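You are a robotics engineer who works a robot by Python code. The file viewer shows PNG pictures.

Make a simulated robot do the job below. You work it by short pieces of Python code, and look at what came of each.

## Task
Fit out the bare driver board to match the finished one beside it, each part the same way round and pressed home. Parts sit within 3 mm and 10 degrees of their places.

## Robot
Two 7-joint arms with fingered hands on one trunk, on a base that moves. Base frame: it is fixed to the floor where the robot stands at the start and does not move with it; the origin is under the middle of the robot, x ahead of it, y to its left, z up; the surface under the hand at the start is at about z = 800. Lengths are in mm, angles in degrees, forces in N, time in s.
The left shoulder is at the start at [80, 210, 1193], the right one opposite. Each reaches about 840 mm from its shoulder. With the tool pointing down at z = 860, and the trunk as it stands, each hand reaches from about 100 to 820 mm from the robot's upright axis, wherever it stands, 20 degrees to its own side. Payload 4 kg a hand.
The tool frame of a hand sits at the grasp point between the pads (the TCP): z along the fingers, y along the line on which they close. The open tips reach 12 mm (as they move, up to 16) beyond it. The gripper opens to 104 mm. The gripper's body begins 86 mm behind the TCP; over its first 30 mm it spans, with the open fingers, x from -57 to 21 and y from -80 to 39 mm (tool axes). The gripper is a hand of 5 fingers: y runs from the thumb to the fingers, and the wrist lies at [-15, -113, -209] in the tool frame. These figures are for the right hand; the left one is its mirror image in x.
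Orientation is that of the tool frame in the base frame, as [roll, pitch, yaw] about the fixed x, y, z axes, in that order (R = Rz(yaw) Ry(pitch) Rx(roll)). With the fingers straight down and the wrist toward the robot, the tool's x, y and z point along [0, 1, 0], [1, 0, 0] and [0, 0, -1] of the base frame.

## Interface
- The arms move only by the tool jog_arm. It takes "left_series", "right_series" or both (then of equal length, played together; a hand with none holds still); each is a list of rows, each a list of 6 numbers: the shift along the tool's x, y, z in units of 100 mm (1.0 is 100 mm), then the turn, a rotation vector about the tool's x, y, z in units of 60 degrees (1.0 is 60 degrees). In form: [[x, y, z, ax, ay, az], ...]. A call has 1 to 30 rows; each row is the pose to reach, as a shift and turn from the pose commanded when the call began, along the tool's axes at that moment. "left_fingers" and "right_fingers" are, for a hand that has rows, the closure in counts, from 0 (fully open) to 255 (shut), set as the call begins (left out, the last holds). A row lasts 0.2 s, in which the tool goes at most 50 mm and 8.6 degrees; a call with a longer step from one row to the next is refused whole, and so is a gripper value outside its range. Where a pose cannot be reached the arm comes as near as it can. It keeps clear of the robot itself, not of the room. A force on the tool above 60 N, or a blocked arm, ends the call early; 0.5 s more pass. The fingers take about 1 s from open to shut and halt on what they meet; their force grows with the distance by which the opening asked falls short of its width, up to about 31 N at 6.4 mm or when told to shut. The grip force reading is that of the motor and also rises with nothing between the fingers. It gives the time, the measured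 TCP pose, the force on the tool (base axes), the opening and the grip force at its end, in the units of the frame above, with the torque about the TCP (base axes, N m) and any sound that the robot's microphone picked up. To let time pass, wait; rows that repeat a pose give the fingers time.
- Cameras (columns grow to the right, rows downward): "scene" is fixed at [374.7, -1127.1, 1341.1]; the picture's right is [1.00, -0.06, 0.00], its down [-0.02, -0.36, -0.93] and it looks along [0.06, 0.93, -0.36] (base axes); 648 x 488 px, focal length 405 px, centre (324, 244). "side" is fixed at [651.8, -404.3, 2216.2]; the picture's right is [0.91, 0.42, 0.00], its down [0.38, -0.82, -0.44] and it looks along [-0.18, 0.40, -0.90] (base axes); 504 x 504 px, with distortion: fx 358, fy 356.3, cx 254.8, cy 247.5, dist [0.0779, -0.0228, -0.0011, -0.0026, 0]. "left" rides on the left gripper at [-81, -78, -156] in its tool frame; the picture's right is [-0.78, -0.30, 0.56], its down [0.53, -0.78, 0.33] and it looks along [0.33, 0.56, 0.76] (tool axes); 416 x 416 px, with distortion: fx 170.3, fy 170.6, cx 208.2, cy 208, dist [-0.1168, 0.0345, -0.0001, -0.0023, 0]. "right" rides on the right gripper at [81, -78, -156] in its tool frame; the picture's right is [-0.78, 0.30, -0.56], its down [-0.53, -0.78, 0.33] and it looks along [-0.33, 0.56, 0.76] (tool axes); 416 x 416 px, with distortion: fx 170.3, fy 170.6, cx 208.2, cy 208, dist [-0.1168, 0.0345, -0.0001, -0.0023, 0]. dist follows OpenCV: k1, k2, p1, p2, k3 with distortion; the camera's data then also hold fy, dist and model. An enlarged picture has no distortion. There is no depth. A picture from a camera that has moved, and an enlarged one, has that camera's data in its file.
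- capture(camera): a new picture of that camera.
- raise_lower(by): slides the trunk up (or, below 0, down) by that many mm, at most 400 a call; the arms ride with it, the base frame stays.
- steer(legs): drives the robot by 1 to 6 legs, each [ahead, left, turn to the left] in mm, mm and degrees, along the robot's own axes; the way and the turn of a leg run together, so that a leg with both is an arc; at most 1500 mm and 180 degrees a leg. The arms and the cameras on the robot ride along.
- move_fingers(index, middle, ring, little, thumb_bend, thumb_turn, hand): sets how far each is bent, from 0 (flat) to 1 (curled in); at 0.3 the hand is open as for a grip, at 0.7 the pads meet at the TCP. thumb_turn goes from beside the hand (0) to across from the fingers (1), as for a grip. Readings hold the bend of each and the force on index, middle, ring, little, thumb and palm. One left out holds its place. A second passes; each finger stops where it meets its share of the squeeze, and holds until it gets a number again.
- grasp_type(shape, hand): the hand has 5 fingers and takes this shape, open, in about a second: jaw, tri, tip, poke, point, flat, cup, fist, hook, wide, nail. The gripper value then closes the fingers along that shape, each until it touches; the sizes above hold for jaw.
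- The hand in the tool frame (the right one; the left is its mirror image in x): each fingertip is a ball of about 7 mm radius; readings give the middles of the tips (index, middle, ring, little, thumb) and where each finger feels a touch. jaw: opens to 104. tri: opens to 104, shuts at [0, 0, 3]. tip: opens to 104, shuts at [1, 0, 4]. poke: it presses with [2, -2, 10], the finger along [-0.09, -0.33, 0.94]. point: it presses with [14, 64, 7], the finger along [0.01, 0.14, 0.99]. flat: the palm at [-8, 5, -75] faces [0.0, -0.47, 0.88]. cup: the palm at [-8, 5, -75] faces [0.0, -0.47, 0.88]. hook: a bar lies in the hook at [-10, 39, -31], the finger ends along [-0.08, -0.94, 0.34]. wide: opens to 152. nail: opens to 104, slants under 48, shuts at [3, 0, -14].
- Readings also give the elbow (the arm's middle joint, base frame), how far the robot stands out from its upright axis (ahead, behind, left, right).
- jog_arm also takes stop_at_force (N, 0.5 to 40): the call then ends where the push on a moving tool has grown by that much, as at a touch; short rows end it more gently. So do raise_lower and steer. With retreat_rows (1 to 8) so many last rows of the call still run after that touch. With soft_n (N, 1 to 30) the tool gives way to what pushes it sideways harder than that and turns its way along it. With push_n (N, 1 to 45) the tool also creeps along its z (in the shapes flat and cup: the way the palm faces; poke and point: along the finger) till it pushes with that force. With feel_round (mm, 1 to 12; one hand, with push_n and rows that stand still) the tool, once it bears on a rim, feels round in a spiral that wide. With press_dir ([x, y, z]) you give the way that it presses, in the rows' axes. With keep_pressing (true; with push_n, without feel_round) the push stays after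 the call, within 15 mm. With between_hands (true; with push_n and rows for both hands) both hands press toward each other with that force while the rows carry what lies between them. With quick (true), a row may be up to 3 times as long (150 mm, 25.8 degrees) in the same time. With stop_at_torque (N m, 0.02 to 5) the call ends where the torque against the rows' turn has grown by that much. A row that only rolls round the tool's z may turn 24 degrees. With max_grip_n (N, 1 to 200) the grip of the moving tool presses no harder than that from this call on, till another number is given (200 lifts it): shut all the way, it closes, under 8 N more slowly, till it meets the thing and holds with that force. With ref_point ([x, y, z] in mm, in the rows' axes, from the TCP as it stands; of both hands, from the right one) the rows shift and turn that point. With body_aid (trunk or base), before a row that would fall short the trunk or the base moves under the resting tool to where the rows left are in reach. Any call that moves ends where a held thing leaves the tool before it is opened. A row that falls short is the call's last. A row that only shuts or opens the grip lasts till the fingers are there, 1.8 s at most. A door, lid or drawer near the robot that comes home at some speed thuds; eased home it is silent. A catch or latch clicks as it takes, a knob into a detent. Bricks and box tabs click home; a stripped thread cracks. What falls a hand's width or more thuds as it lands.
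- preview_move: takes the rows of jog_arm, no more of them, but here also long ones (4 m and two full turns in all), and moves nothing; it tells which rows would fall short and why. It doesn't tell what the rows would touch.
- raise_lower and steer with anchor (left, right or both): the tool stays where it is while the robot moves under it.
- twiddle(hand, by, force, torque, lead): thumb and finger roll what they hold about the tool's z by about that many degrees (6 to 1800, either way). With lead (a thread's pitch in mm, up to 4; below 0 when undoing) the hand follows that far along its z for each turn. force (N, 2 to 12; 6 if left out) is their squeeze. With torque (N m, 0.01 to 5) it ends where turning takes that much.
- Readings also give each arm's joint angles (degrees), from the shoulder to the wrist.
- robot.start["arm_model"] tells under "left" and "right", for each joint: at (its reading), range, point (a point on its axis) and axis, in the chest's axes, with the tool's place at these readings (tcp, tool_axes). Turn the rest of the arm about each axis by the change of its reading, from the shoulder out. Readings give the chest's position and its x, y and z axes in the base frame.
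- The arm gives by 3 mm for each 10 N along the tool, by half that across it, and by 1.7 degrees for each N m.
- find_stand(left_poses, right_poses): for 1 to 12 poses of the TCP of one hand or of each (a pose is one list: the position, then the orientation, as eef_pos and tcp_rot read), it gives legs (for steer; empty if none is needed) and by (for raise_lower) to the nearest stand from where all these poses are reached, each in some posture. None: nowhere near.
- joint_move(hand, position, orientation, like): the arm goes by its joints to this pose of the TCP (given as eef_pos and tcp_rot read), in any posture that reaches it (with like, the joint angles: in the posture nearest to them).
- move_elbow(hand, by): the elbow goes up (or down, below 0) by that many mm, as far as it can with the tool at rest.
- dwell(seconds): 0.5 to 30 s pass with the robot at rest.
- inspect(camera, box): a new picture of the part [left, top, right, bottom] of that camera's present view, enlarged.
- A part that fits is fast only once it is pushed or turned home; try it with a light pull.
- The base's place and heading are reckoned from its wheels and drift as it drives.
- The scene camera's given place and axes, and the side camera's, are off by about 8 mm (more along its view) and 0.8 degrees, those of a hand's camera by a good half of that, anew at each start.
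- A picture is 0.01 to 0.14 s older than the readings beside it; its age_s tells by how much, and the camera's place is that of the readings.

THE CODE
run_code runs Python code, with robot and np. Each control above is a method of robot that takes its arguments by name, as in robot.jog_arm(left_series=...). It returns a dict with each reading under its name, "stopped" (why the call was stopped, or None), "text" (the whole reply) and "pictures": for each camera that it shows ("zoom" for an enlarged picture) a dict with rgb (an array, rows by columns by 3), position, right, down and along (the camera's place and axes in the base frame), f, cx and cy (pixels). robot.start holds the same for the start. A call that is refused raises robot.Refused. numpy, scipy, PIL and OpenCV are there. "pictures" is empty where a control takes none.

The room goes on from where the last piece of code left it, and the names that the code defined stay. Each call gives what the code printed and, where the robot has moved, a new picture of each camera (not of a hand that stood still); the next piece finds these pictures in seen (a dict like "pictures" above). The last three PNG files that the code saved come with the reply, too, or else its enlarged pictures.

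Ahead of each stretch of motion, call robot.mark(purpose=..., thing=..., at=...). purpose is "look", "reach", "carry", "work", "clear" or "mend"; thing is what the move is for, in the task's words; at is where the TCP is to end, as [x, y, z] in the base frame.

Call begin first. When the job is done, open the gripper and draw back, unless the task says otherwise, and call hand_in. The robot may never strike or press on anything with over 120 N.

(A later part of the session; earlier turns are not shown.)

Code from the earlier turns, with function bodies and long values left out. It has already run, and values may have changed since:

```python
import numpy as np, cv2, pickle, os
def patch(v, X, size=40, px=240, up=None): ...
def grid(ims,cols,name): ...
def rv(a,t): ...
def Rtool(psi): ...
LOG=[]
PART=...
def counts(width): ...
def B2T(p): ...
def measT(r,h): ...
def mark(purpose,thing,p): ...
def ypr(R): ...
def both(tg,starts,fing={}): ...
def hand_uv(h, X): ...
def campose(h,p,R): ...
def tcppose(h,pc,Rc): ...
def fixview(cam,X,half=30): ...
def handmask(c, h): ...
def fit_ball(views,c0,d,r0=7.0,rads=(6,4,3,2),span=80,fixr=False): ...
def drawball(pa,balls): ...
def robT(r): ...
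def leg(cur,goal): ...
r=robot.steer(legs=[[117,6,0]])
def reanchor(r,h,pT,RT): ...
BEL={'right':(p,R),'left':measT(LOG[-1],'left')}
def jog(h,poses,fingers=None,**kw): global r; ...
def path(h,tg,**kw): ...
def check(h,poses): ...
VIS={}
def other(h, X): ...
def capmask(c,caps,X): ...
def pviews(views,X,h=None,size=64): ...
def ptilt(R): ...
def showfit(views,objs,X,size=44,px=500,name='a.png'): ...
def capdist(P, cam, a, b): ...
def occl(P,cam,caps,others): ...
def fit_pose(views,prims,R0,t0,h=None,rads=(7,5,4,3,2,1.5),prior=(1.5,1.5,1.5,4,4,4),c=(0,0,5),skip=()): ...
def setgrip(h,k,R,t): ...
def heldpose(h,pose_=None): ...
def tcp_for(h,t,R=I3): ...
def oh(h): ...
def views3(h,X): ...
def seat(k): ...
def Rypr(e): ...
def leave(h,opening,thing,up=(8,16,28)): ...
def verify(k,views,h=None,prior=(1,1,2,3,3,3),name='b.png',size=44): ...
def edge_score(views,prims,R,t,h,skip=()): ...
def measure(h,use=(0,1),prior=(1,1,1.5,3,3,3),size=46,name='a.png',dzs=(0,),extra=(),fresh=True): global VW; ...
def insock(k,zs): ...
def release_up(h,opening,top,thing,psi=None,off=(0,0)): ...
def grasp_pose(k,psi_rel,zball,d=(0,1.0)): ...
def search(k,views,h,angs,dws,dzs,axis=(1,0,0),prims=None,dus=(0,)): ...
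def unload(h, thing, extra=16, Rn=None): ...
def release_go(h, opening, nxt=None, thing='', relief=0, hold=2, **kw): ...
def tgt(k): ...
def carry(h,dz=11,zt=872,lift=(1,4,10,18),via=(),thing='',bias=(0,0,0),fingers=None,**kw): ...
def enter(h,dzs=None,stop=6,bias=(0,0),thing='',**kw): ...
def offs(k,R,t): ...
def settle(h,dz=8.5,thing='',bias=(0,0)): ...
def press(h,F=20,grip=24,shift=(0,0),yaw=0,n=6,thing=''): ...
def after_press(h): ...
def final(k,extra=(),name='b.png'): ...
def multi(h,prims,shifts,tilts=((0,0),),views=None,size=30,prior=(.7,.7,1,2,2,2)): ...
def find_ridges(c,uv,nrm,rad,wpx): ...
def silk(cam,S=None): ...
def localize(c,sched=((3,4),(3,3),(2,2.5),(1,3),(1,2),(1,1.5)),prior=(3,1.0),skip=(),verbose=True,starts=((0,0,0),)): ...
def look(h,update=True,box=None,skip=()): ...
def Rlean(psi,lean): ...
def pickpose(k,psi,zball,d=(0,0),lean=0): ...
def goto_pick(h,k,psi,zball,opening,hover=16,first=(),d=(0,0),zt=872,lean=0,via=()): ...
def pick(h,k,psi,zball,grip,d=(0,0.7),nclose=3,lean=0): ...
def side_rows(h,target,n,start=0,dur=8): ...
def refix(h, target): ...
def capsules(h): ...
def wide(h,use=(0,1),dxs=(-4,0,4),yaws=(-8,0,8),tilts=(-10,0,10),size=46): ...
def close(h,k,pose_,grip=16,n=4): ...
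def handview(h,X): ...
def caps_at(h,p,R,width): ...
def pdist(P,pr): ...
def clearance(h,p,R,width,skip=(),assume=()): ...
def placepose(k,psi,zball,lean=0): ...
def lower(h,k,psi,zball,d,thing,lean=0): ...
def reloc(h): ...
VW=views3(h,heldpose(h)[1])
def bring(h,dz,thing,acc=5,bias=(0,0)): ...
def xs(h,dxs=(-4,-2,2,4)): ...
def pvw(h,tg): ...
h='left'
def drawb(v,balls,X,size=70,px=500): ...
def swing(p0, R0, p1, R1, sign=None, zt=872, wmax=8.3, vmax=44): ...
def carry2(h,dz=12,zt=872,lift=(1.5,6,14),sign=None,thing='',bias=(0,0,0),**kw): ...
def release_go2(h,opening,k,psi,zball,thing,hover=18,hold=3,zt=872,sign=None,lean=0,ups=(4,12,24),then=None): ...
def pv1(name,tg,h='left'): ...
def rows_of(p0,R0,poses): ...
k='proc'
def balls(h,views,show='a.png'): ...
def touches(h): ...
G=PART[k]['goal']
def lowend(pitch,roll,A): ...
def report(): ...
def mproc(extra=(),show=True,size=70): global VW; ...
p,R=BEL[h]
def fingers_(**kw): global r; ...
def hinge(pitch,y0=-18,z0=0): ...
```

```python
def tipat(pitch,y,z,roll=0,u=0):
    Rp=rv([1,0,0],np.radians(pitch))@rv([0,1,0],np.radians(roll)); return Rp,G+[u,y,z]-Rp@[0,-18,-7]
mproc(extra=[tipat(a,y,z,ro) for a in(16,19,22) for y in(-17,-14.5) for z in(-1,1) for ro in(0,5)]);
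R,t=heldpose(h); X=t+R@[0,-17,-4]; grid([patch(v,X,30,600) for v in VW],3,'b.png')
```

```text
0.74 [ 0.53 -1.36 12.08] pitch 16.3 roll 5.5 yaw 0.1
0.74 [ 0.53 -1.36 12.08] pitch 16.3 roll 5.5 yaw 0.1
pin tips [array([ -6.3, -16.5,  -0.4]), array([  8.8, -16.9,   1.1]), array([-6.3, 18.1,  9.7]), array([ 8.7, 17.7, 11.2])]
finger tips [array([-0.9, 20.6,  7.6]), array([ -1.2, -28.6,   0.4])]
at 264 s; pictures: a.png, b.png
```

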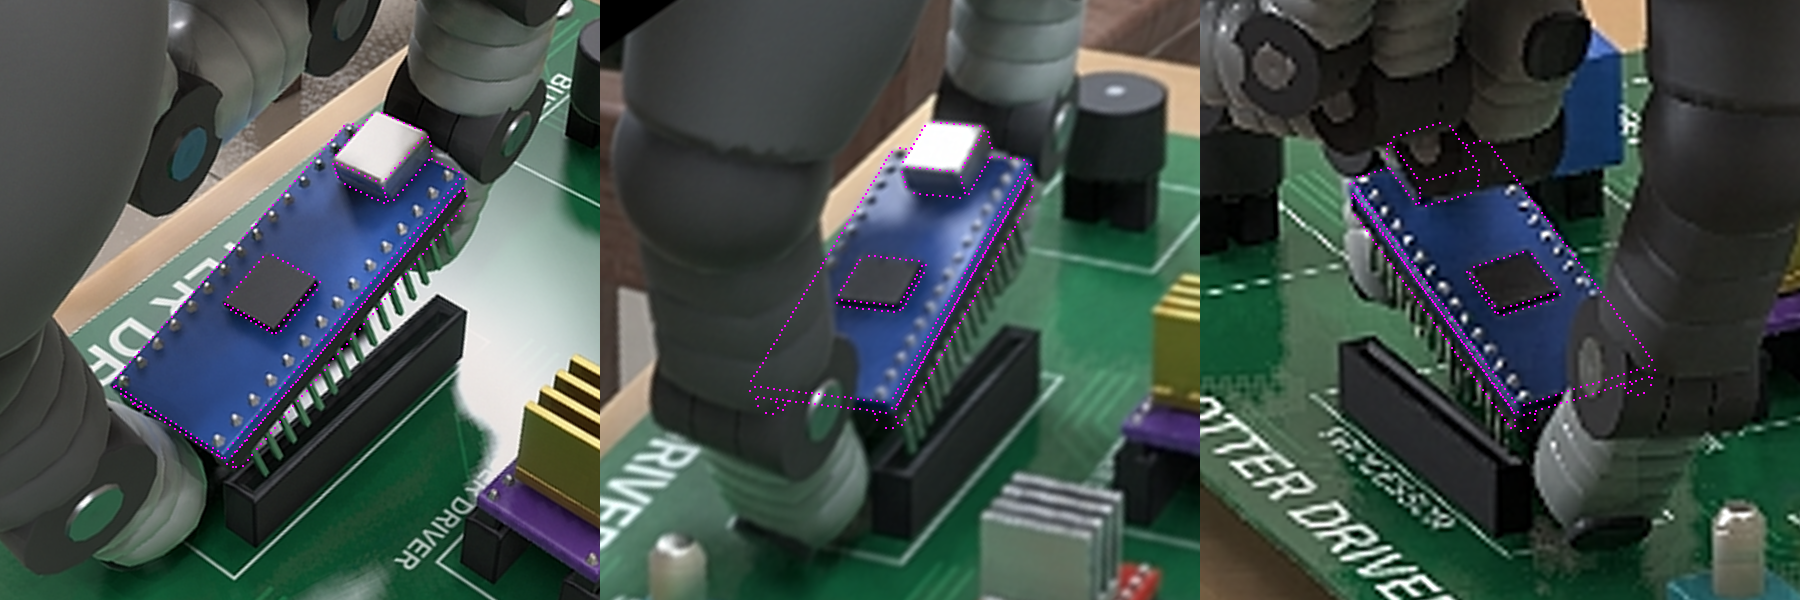

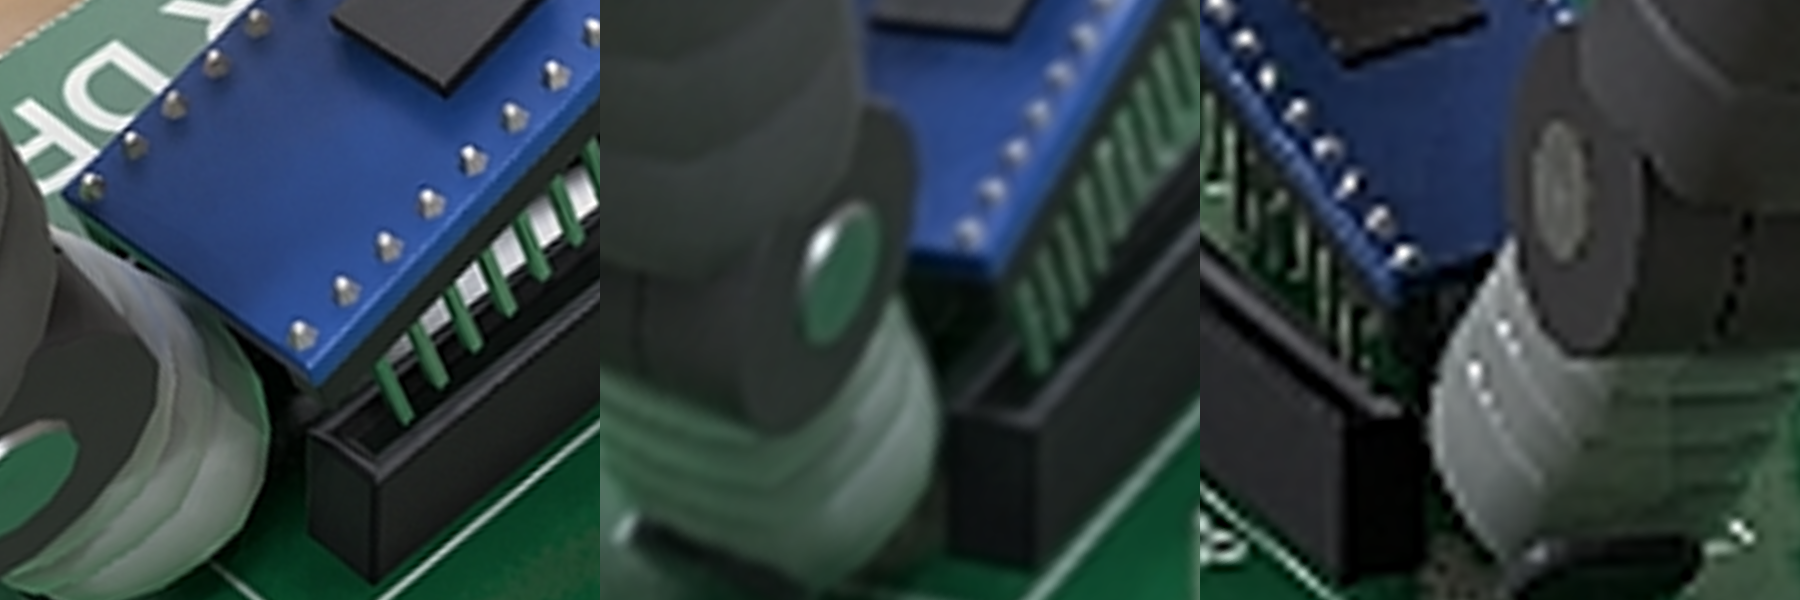

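```python
fingers_(index=0.43); look(h,update=False)
mproc(extra=[tipat(a,y,z,ro,u) for a in(-8,-4,0,4,8,12) for y,z in((-17,0),(-18,-1.5),(-17,-4)) for ro,u in((0,0.5),)]);
R,t=heldpose(h); grid([patch(v,t+R@[0,s*15,-4],30,500) for s in(-1,1) for v in VW],3,'b.png')
```

```text
265.6 None [[-6.0, 38.7, 2.5], [9.4, -7.6, -47.9], [24.5, -5.6, -64.1], [36.3, -6.6, -67.5], [-0.8, -19.9, 3.2]] None [0.0, 0.0, 0.0, 0.0, 0.1, 0.0] [0.46, 0.94, 1.0, 1.0, 0.6, 1.0] [0.2, -0.7, -0.4] None fingers
look left: [-58.43   5.59 827.14] [91.76 -8.78  2.33] off plan [ 0.    0.12 -0.26] off reading [-0.1  1.4  0.1] n 2705 inl 0.66
0.72 [ 0.2  -0.1   7.84] pitch -2.9 roll -0.8 yaw -0.4
0.63 [0.63 0.63 7.53] pitch -4.1 roll 2.5 yaw 0.3
pin tips [array([ -7.6, -18.4,   1.9]), array([  7.5, -18.5,   1.7]), array([-7.3, 17.6,  0. ]), array([ 7.8, 17.5, -0.2])]
finger tips [array([ 2.3, 29.4,  9.8]), array([ -1.2, -28.6,   0.4])]
at 266 s; pictures: scene, left, side, a.png, b.png
```

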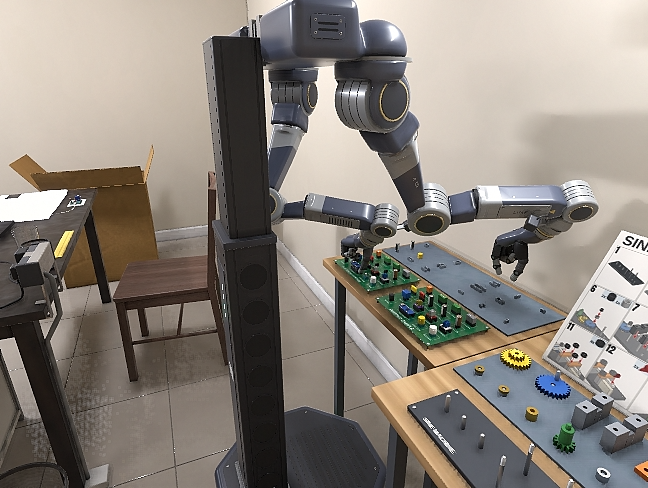

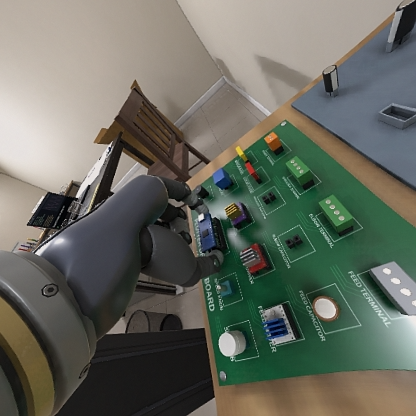

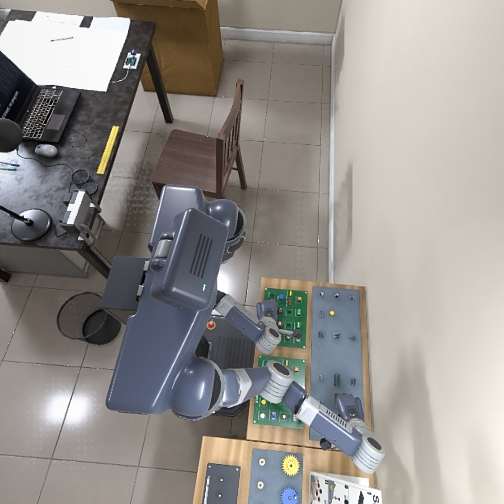

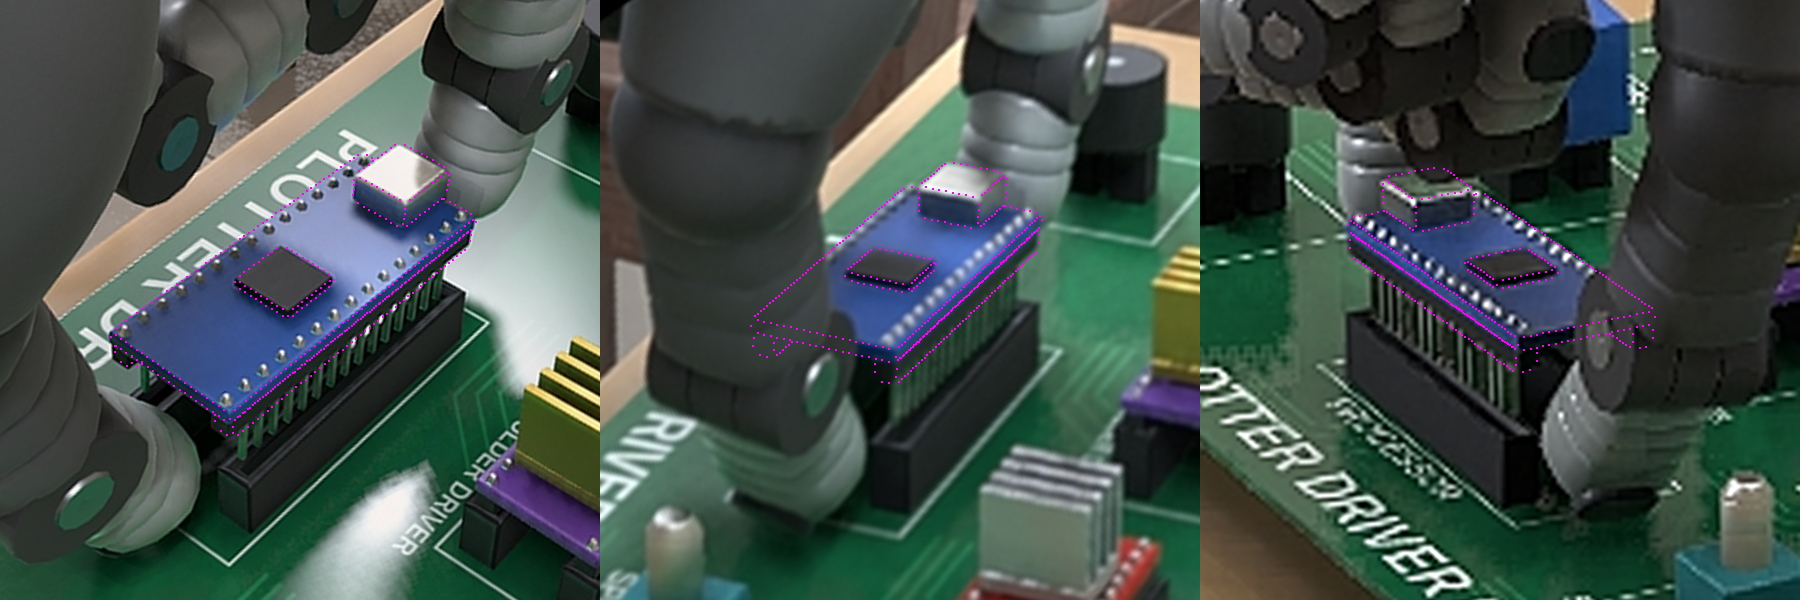

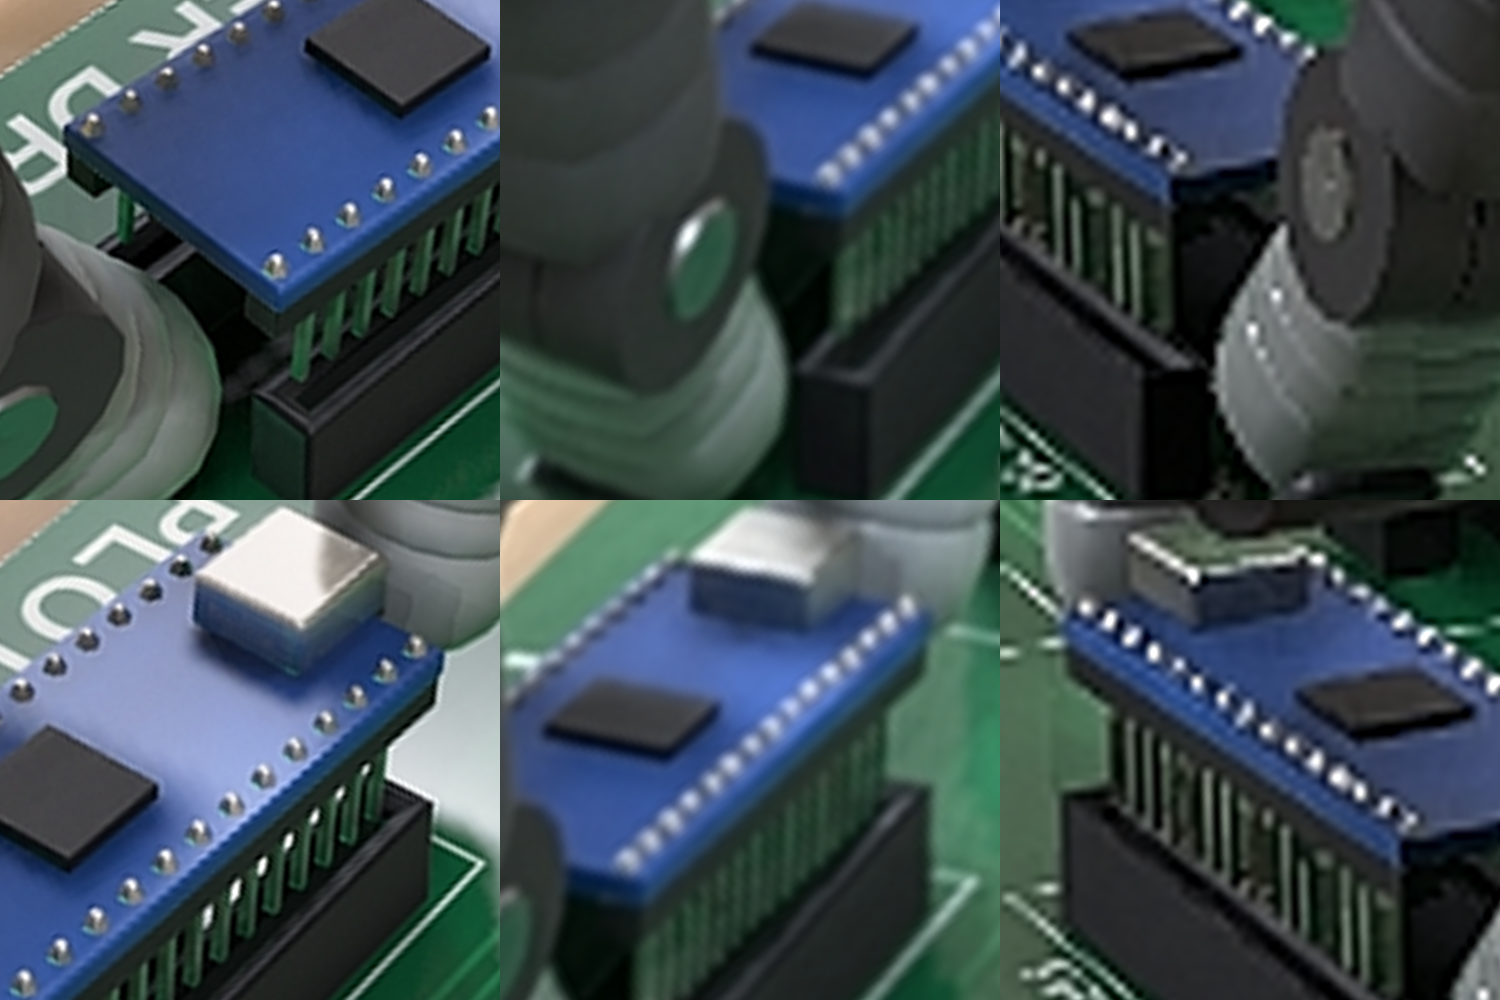

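```python
P=PART[k]; P['R'],P['t']=heldpose(h); P['state']='started'
fingers_(index=0.38)
p,R=BEL[h]; p=VIS[h][0].copy(); BEL[h]=(p,R)
RP=Rtool(90)@rv([1,0,0],np.radians(-8.3)); top=G+[0,0.9,32.5]
mark('mend','processor',top)
jog(h,[(p+[0,-2,1.5],R),(p+[0,-3.3,5],R),(p+[0,-3.3,14],R),(p+[0.5,-3.3,23],R),(p+[1,-1,27],RP)])
jog(h,[(BEL[h][0]*0.5+0.5*(top+[0,0,1]),RP),(top,RP),(top,RP)],fingers=counts(18),max_grip_n=16); look(h)
print(r['left_shape'],r['left_fingertips'],r['left_bend'])
setgrip(h,k,P['R'],P['t']); P['state']='held'
mproc(extra=[tipat(a,y,z,0,0) for a in(-12,-8,0,8,12) for y,z in((-18,-1.5-a*0.31),)]);
```

```text
266.7 None [[-5.7, 42.7, 2.7], [9.4, -7.6, -47.9], [24.5, -5.6, -64.1], [36.3, -6.6, -67.5], [-0.8, -19.9, 3.2]] None [0.1, 0.0, 0.1, 0.1, 0.1, 0.1] [0.43, 0.94, 1.0, 1.0, 0.6, 1.0] [0.6, -0.2, -0.2] None fingers
t268.1 n5 stop=None read [-59.1   2.6 855. ] [90.3 -8.6  0.2] F [-0.2  0.1 -0.9] w 46.5 gf 0.0 ff 0.0,0.0 ["left joints allow a turn about the tool's z of: [230.0, 0.0]"]
t269.2 n3 stop=None read [-58.   13.4 854.5] [90.2 -8.4  0.4] F [ 0.4 -3.9  2.2] w 26.0 gf 5.1 ff 0.0,4.0 ["left joints allow a turn about the tool's z of: [240.0, 0.0]"]
look left: [-56.21  14.58 854.25] [89.98 -8.29  0.26] off plan [-0.21 -1.32  1.25] off reading [0.1 0.2 0.3] n 2947 inl 0.67
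tip [[-0.3, 17.3, 3.7], [9.2, -3.2, -49.3], [25.6, -7.7, -56.8], [36.3, -7.7, -62.7], [0.4, -15.9, 2.4]] [0.63, 0.94, 0.96, 0.97, 0.62, 1.0]
0.38 [ 0.37 -1.12  5.63] pitch -9.0 roll 2.8 yaw 0.0
0.38 [0.3  0.02 5.35] pitch -9.0 roll 2.5 yaw 0.1
pin tips [array([ -6.8, -20. ,   1.2]), array([  8.3, -19.9,   1.9]), array([-6.8, 15.5, -4.4]), array([ 8.3, 15.6, -3.7])]
finger tips [array([ 0.1, 17.2, 32.6]), array([ -0.6, -15.8,  29.1])]
at 269 s; pictures: scene, left, side, a.png
```

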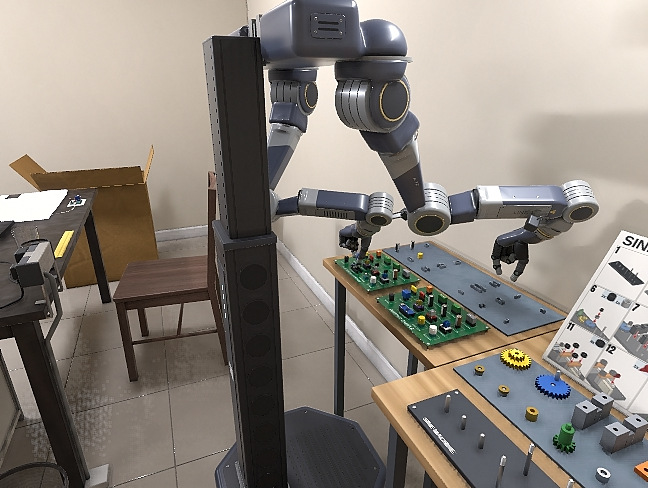

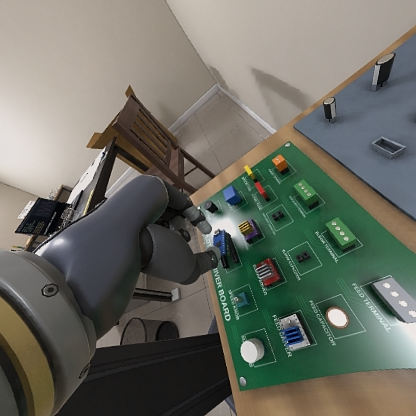

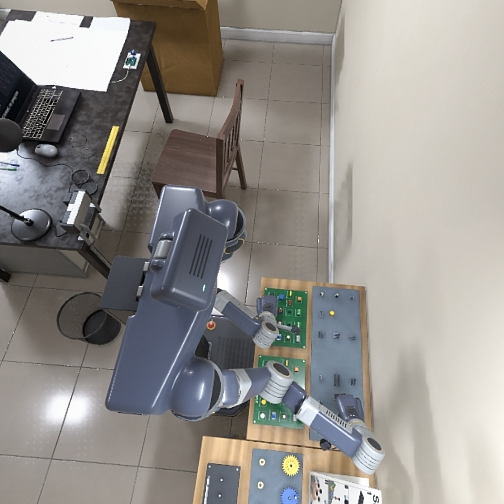

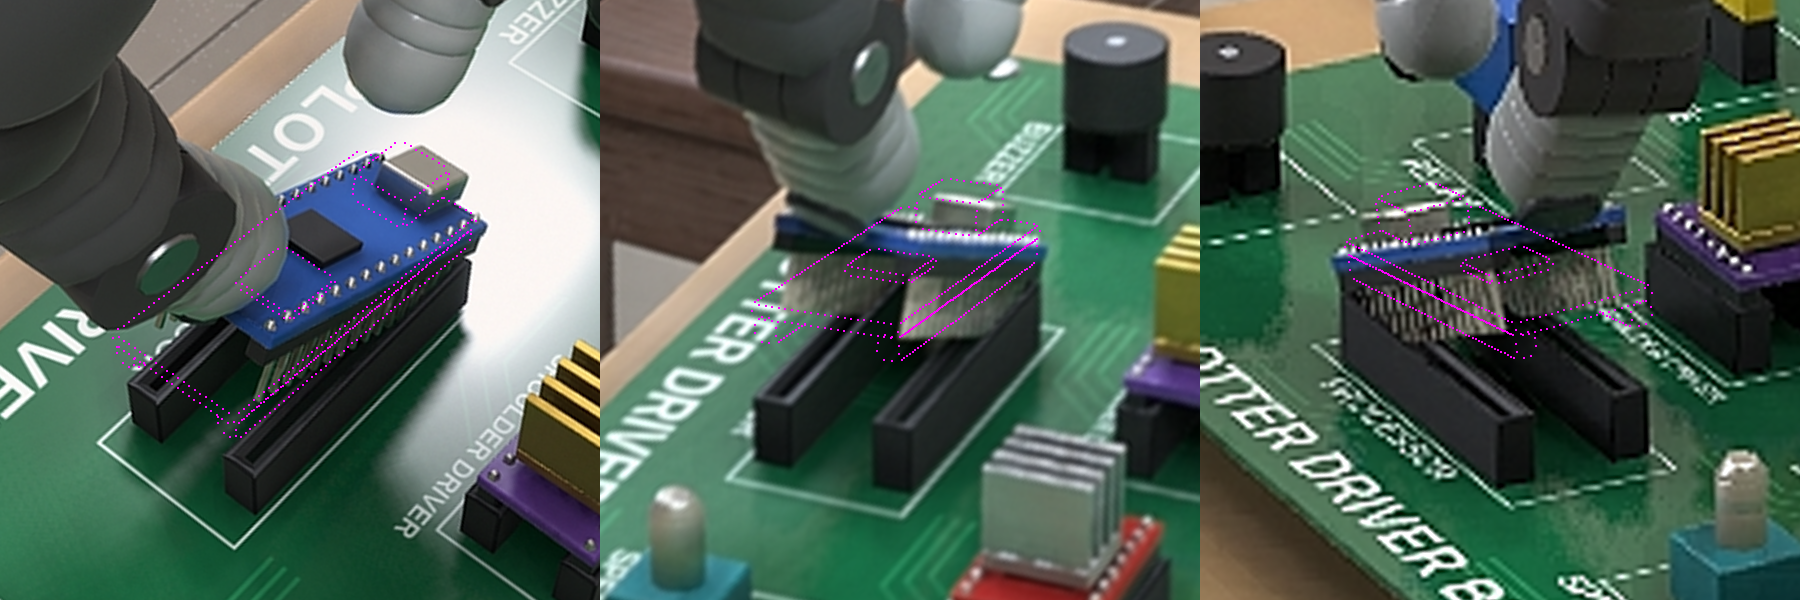

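```python
def tipat2(pitch,y,z,u=0):
    Rp=rv([1,0,0],np.radians(pitch)); return Rp,G+[u,y,z]-Rp@[0,18,0]
print(r['left_touch'])
mproc(extra=[tipat2(a,y,z) for a in(-20,-23,-26,-29) for y in(17,19,21) for z in(1,3)]); touches(h)
R,t=heldpose(h); print('pcb top ends',[(t+R@[0,s*21.85,4.5]-G).round(1) for s in(-1,1)],'usb top',(t+R@[0,18.2,8.5]-G).round(1),'root',(t+R@[0,18,0]-G).round(1),'centre tip',(t+R@[0,0,-7]-G).round(1))
```

```text
[None, None, None, None, [2.5, -17.6, 10.9]]
0.76 [0.05 2.75 7.8 ] pitch -25.2 roll -0.1 yaw -0.1
0.76 [0.04 2.76 7.76] pitch -25.2 roll -0.2 yaw -0.1
pin tips [array([ -7.5, -16.5,   9.1]), array([  7.6, -16.5,   9.1]), array([-7.5, 16.1, -6.2]), array([ 7.6, 16. , -6.2])]
finger tips [array([ 0.1, 17.2, 32.6]), array([ -0.6, -15.8,  29.1])]
tip [-0.1  2.6 28.6] touch None
tip [ -0.7 -25.8  11.4] touch [ -2.8 -22.6   3.3]
pcb top ends [array([  0. , -15.1,  21.2]), array([ 0.1, 24.4,  2.6])] usb top [ 0.1 22.8  7.7] root [ 0.1 19.   0.1] centre tip [ 0.  -0.2  1.5]
at 269 s; pictures: a.png
```

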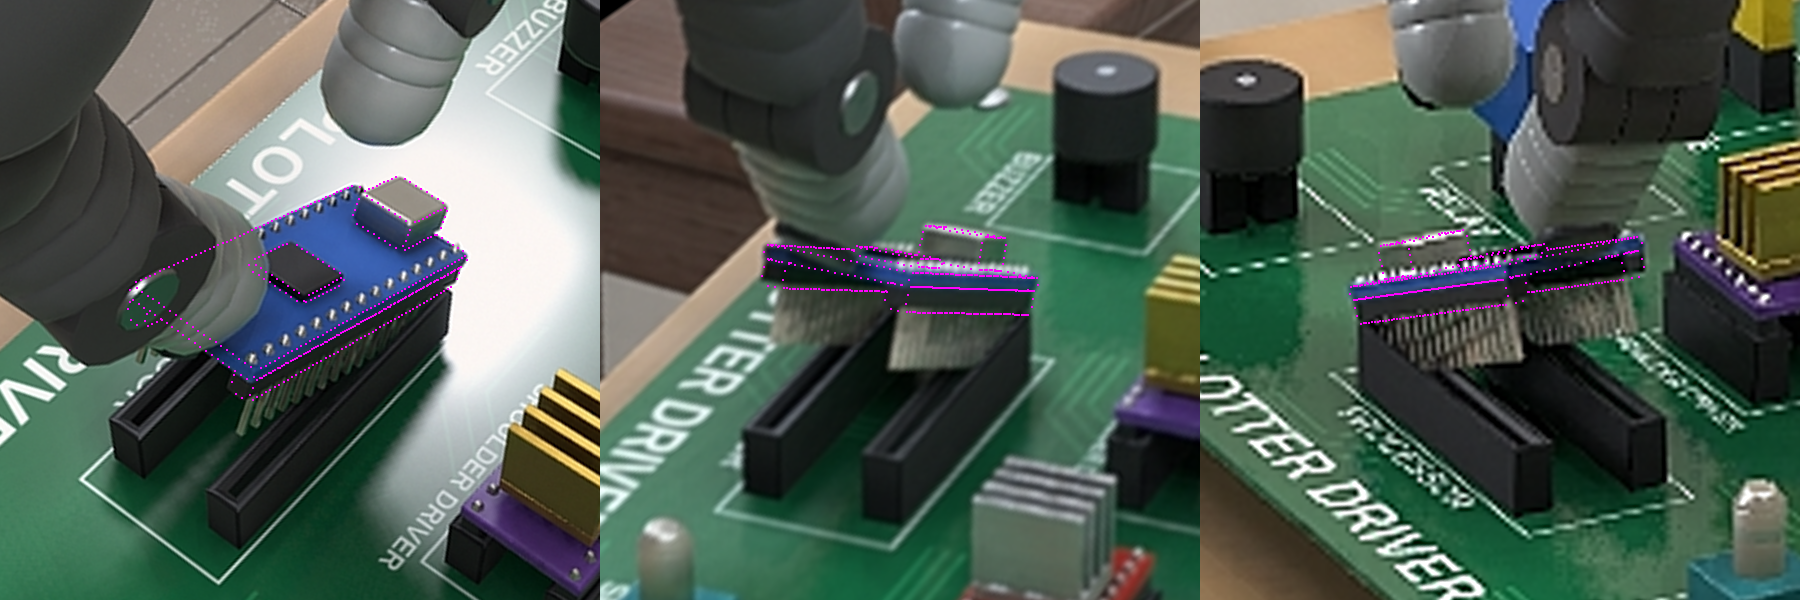

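```python
BEL[h]=(top+[-0.1,-0.3,0.2],RP); mark('mend','processor',G+[0,3,36])
jog(h,[(G+[0,-0.6,35],RP),(G+[0,0.5,36.5],RP),(G+[0,3.0,36.3],RP)]); look(h)
mproc(extra=[tipat2(a,y,z) for a in(-14,-17,-20,-23,-26) for y in(18,19.5) for z in(0.5,)]); touches(h)
R,t=heldpose(h); print('pcb top ends',[(t+R@[0,s*21.85,4.5]-G).round(1) for s in(-1,1)],'root',(t+R@[0,18,0]-G).round(1),'centre tip',(t+R@[0,0,-7]-G).round(1))
```

```text
t270.5 n3 stop=None read [-57.8  15.9 858.1] [90.3 -8.3  0.4] F [ 0.8 -4.9  3.4] w 22.2 gf 4.9 ff 0.0,5.5 ["left joints allow a turn about the tool's z of: [230.0, 0.0]"]
look left: [-56.2   16.68 857.63] [90.05 -8.27  0.24] off plan [-0.2  -1.32  0.83] off reading [-0.1 -0.2  0.1] n 2937 inl 0.67
0.47 [-0.02  3.09  8.78] pitch -26.4 roll 0.6 yaw -1.1
0.46 [-0.1   2.98  8.82] pitch -26.3 roll 0.3 yaw -1.3
pin tips [array([ -7.9, -16. ,  10.4]), array([  7.2, -16.2,  10.6]), array([-7.2, 16.2, -5.6]), array([ 7.9, 16. , -5.4])]
finger tips [array([ 1.4, 18. , 36.4]), array([ -0.2, -11.4,  32.9])]
tip [ 1.5  1.1 31.3] touch None
tip [  0.3 -23.7  15.1] touch [ -3.2 -20.7   6.4]
pcb top ends [array([ -0.4, -14.5,  22.5]), array([ 0.3, 24.7,  3.1])] root [ 0.3 19.2  0.8] centre tip [ 0.  -0.   2.5]
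at 270 s; pictures: scene, left, side, a.png
```

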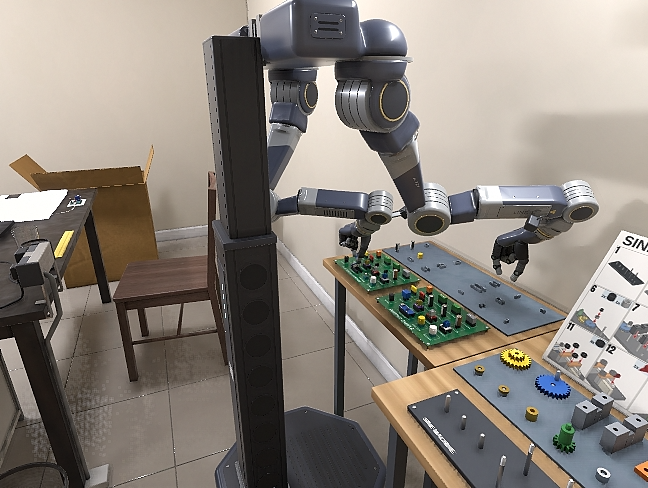

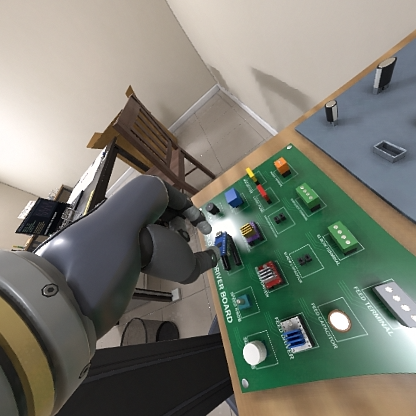

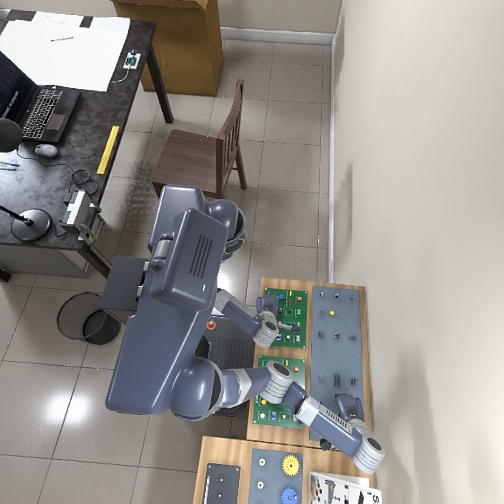

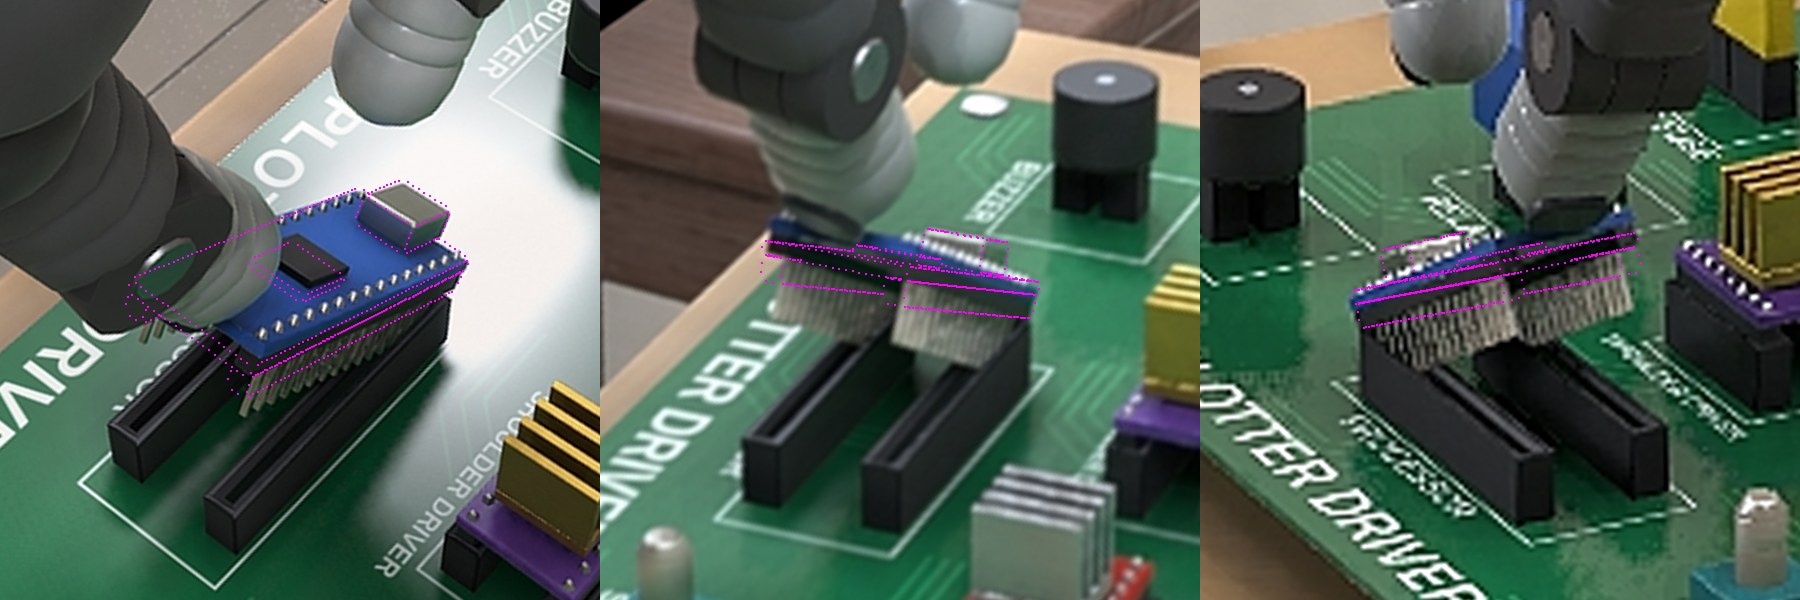

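```python
import inspect as _i, time
print(PART['proc'].keys())
for p in PART['proc']['full']: print(p if len(str(p))<200 else str(p)[:200])
R,t=mproc(extra=[tipat2(a,19,0) for a in(-26,-30,-34)])
```

```text
dict_keys(['prims', 't', 'R', 'a', 'sock', 'goal', 'state', 'full'])
('box', 0, 0, 2.9, 4.5, 17.8, 43.7)
('box', 0, 18.2, 4.5, 8.5, 7.7, 8.6)
('box', 0, -3, 4.5, 5.5, 8, 8)
('box', -7.55, 0, 0, 2.9, 2.6, 42.6)
('box', 7.55, 0, 0, 2.9, 2.6, 42.6)
0.77 [-0.11  3.82  9.45] pitch -31.2 roll -0.1 yaw -0.3
0.77 [-0.12  3.83  9.43] pitch -31.2 roll -0.1 yaw -0.2
pin tips [array([ -7.8, -15.2,  12.8]), array([  7.3, -15.2,  12.8]), array([-7.6, 15.6, -5.9]), array([ 7.5, 15.5, -5.9])]
finger tips [array([ 1.4, 18. , 36.4]), array([ -0.2, -11.4,  32.9])]
at 270 s; pictures: a.png
```

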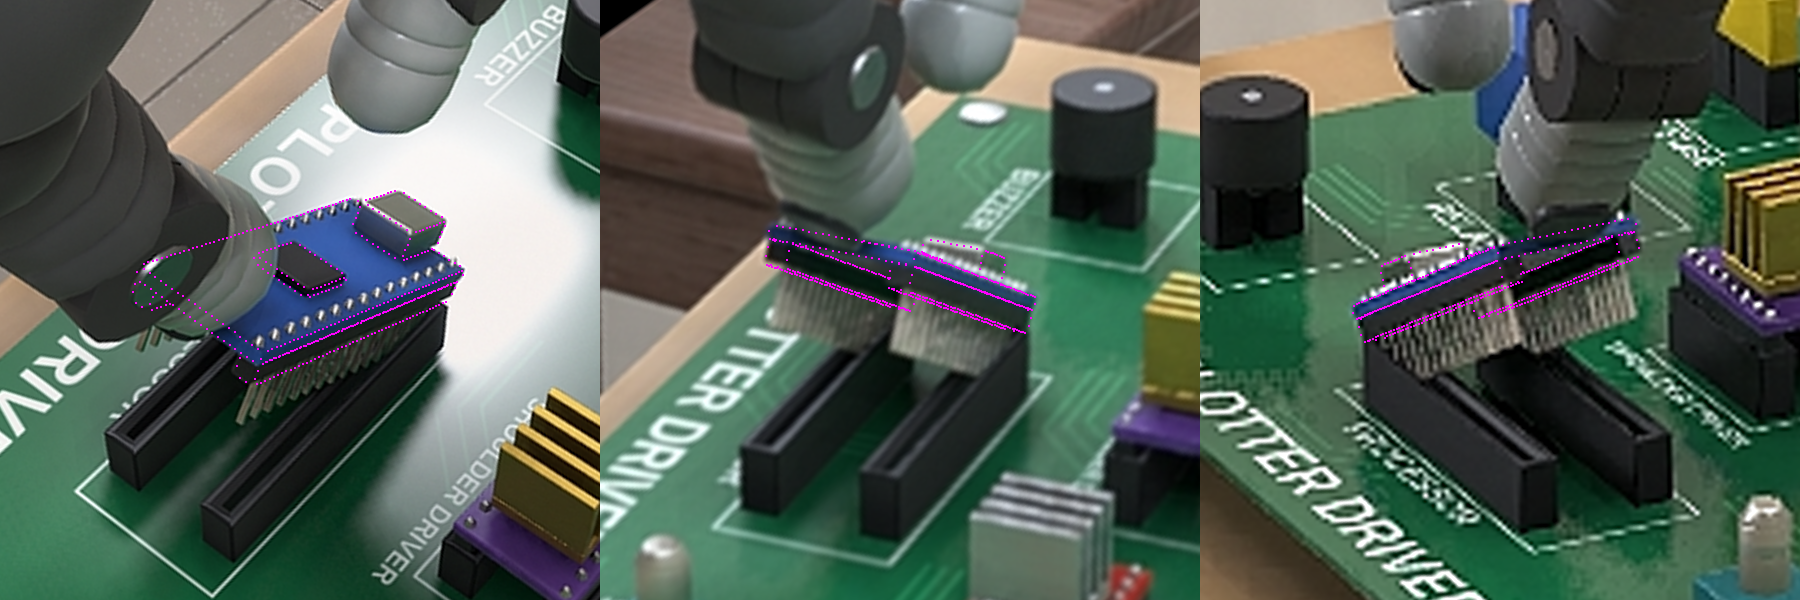

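```python
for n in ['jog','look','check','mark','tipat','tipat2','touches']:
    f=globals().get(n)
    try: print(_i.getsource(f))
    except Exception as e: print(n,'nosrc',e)
print(LOG[-1]['text'])
touches(h)
print('VIS',VIS[h][0]-G,'BEL',BEL[h][0]-G)
```

```text
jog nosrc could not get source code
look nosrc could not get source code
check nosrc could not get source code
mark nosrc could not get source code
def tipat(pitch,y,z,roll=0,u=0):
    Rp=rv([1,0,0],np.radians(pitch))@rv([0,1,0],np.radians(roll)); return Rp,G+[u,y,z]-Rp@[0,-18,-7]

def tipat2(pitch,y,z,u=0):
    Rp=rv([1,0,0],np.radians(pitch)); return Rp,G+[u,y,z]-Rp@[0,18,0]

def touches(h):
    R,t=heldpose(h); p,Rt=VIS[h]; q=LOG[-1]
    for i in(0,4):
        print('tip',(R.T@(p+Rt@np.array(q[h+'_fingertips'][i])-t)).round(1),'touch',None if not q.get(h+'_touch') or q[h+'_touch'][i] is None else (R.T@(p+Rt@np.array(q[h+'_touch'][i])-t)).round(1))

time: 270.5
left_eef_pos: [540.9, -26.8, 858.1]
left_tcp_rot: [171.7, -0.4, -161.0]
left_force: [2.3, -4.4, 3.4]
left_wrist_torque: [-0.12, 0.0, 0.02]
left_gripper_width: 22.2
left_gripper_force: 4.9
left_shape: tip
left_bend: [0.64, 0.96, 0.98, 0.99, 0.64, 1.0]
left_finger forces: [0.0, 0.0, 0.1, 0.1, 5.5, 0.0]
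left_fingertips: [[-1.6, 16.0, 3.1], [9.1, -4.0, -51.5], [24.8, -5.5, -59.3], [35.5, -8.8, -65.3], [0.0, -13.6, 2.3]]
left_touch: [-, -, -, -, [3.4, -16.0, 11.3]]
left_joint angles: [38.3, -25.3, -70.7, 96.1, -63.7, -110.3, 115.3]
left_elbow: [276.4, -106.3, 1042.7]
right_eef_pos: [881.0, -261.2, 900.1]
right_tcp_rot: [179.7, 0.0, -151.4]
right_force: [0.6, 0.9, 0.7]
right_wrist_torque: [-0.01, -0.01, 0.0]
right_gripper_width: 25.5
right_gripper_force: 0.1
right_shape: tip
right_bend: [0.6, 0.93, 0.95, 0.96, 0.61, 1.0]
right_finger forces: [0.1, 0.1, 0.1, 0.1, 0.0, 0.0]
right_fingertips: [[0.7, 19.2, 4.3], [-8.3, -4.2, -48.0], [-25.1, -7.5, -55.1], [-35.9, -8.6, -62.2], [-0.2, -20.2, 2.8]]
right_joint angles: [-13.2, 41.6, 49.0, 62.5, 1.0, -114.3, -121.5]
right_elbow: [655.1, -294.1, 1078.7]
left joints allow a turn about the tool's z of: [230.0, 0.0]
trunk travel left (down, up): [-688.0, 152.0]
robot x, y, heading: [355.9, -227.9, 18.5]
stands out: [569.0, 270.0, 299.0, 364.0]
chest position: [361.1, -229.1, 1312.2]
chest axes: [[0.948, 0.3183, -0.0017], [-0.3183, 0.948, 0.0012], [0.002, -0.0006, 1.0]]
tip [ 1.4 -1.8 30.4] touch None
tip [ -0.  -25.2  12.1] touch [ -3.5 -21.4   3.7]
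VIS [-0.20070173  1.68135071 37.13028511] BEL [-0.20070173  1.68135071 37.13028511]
at 270 s; pictures: none, as the robot has not moved
```

```python
print(ptilt(BEL[h][1]@RP.T))
BEL[h]=(G+[0,3.0,36.3],BEL[h][1])
ps=[(G+[0,0.8,36.5],RP),(G+[0,-1.2,36.3],RP),(G+[0,-1.2,36.3],RP)]
mark('mend','processor',ps[-1][0]); jog(h,ps); look(h)
print(r['left_force'],r['left_finger forces'],r.get('left_touch'))
R,t=mproc(extra=[tipat2(a,19,0) for a in(-12,-16,-20,-25,-30)]); touches(h)
```

```text
[ 0.08674382 -0.03063744  0.23801901]
t271.1 n3 stop=None read [-56.4  12.2 858.2] [90.3 -8.8  0.3] F [-0.1 -2.1  0.8] w 21.9 gf 5.5 ff 0.0,2.0 ["left joints allow a turn about the tool's z of: [230.0, 0.0]"]
look left: [-55.6   13.96 856.42] [90.11 -8.7   0.12] off plan [ 0.4   0.16 -0.38] off reading [-0.9  0.7 -1.2] n 2944 inl 0.68
[0.6, -2.0, 0.8] [0.0, 0.0, 0.0, 0.0, 2.0, 0.0] [None, None, None, None, [3.0, -13.8, 11.1]]
0.76 [0.03 3.62 9.08] pitch -30.0 roll -0.3 yaw 0.1
0.76 [0.03 3.62 9.09] pitch -30.0 roll -0.3 yaw 0.1
pin tips [array([ -7.5, -15.5,  12.1]), array([  7.6, -15.5,  12. ]), array([-7.6, 15.7, -5.9]), array([ 7.5, 15.7, -6. ])]
finger tips [array([ 2. , 15.2, 35.3]), array([  0.8, -12.6,  32.2])]
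tip [ 1.8 -3.  28.5] touch None
tip [  0.7 -25.6  11.9] touch [ -2.7 -21.3   3.6]
at 271 s; pictures: scene, side, a.png
```

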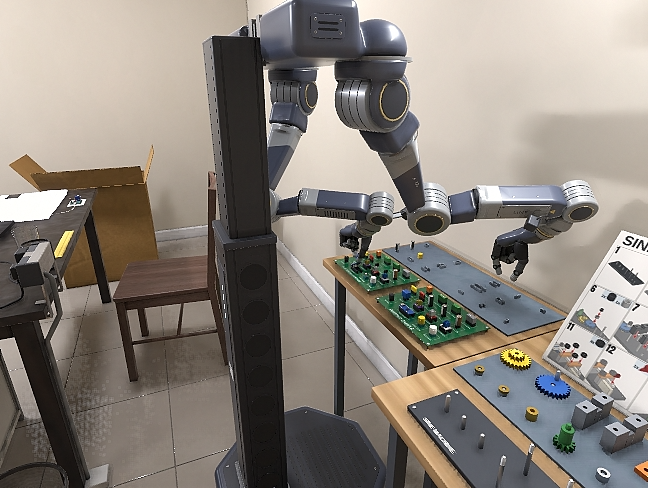

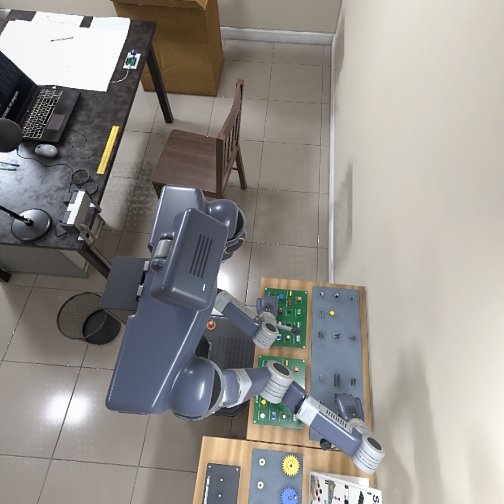

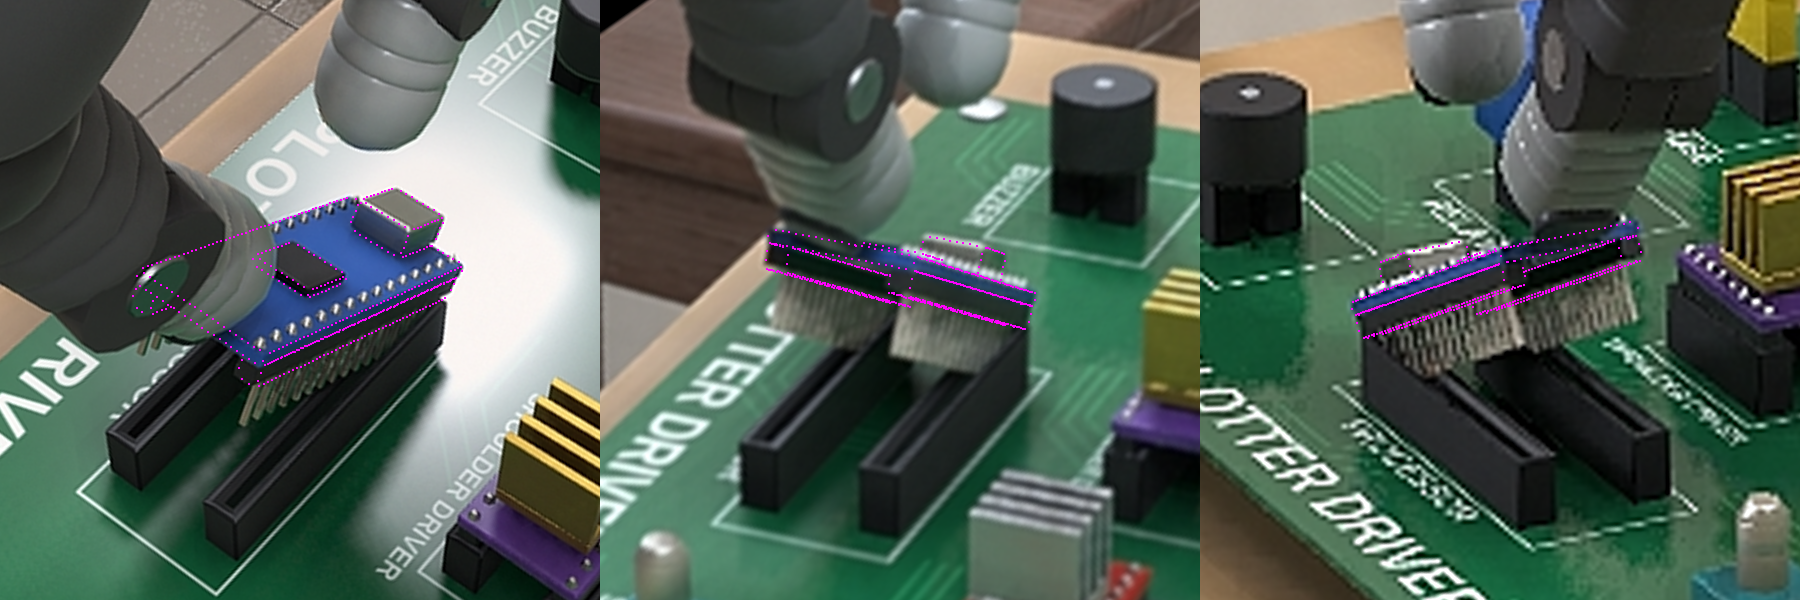

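```python
BEL[h]=(G+[0,-1.2,36.3],RP)
ps=[(G+[0,-3.0,36.5],RP),(G+[0,-4.7,36.6],RP),(G+[0,-4.7,36.6],RP)]
mark('mend','processor',ps[-1][0]); jog(h,ps); look(h)
print(r['left_force'],r['left_finger forces'],r.get('left_touch'),r['left_fingertips'])
R,t=mproc(extra=[tipat2(a,19,0) for a in(-12,-16,-20,-25,-30)]); touches(h)
```

```text
t272.2 n3 stop=None read [-56.8   9.  858.4] [90.3 -8.9  0.3] F [ 0.3 -0.  -0.6] w 16.9 gf 0.1 ff 0.1,0.1 ["left joints allow a turn about the tool's z of: [230.0, 0.0]"]
look left: [-55.53  10.64 856.83] [90.07 -8.77  0.13] off plan [ 0.47  0.34 -0.27] off reading [-0.5  0.7 -1. ] n 2946 inl 0.67
[0.3, 0.1, -0.6] [0.1, 0.0, 0.0, 0.1, 0.1, 0.0] None [[-1.1, 17.3, 4.3], [8.6, -4.2, -48.2], [24.6, -7.1, -56.0], [35.8, -8.0, -62.5], [0.0, -15.4, 3.1]]
0.75 [0.04 2.14 7.02] pitch -22.1 roll -0.3 yaw -0.1
0.61 [0.3  2.08 7.49] pitch -24.9 roll -1.0 yaw 1.9
pin tips [array([ -7.6, -17.1,   7.3]), array([  7.5, -17.2,   7.3]), array([-7.5, 16.2, -6.2]), array([ 7.6, 16.2, -6.3])]
finger tips [array([ 1.5, 13.4, 34.7]), array([  0.5, -19.1,  30.9])]
tip [ 1.3  0.  29.9] touch None
tip [  0.4 -28.7  14.1] touch None
at 272 s; pictures: scene, left, side, a.png
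```

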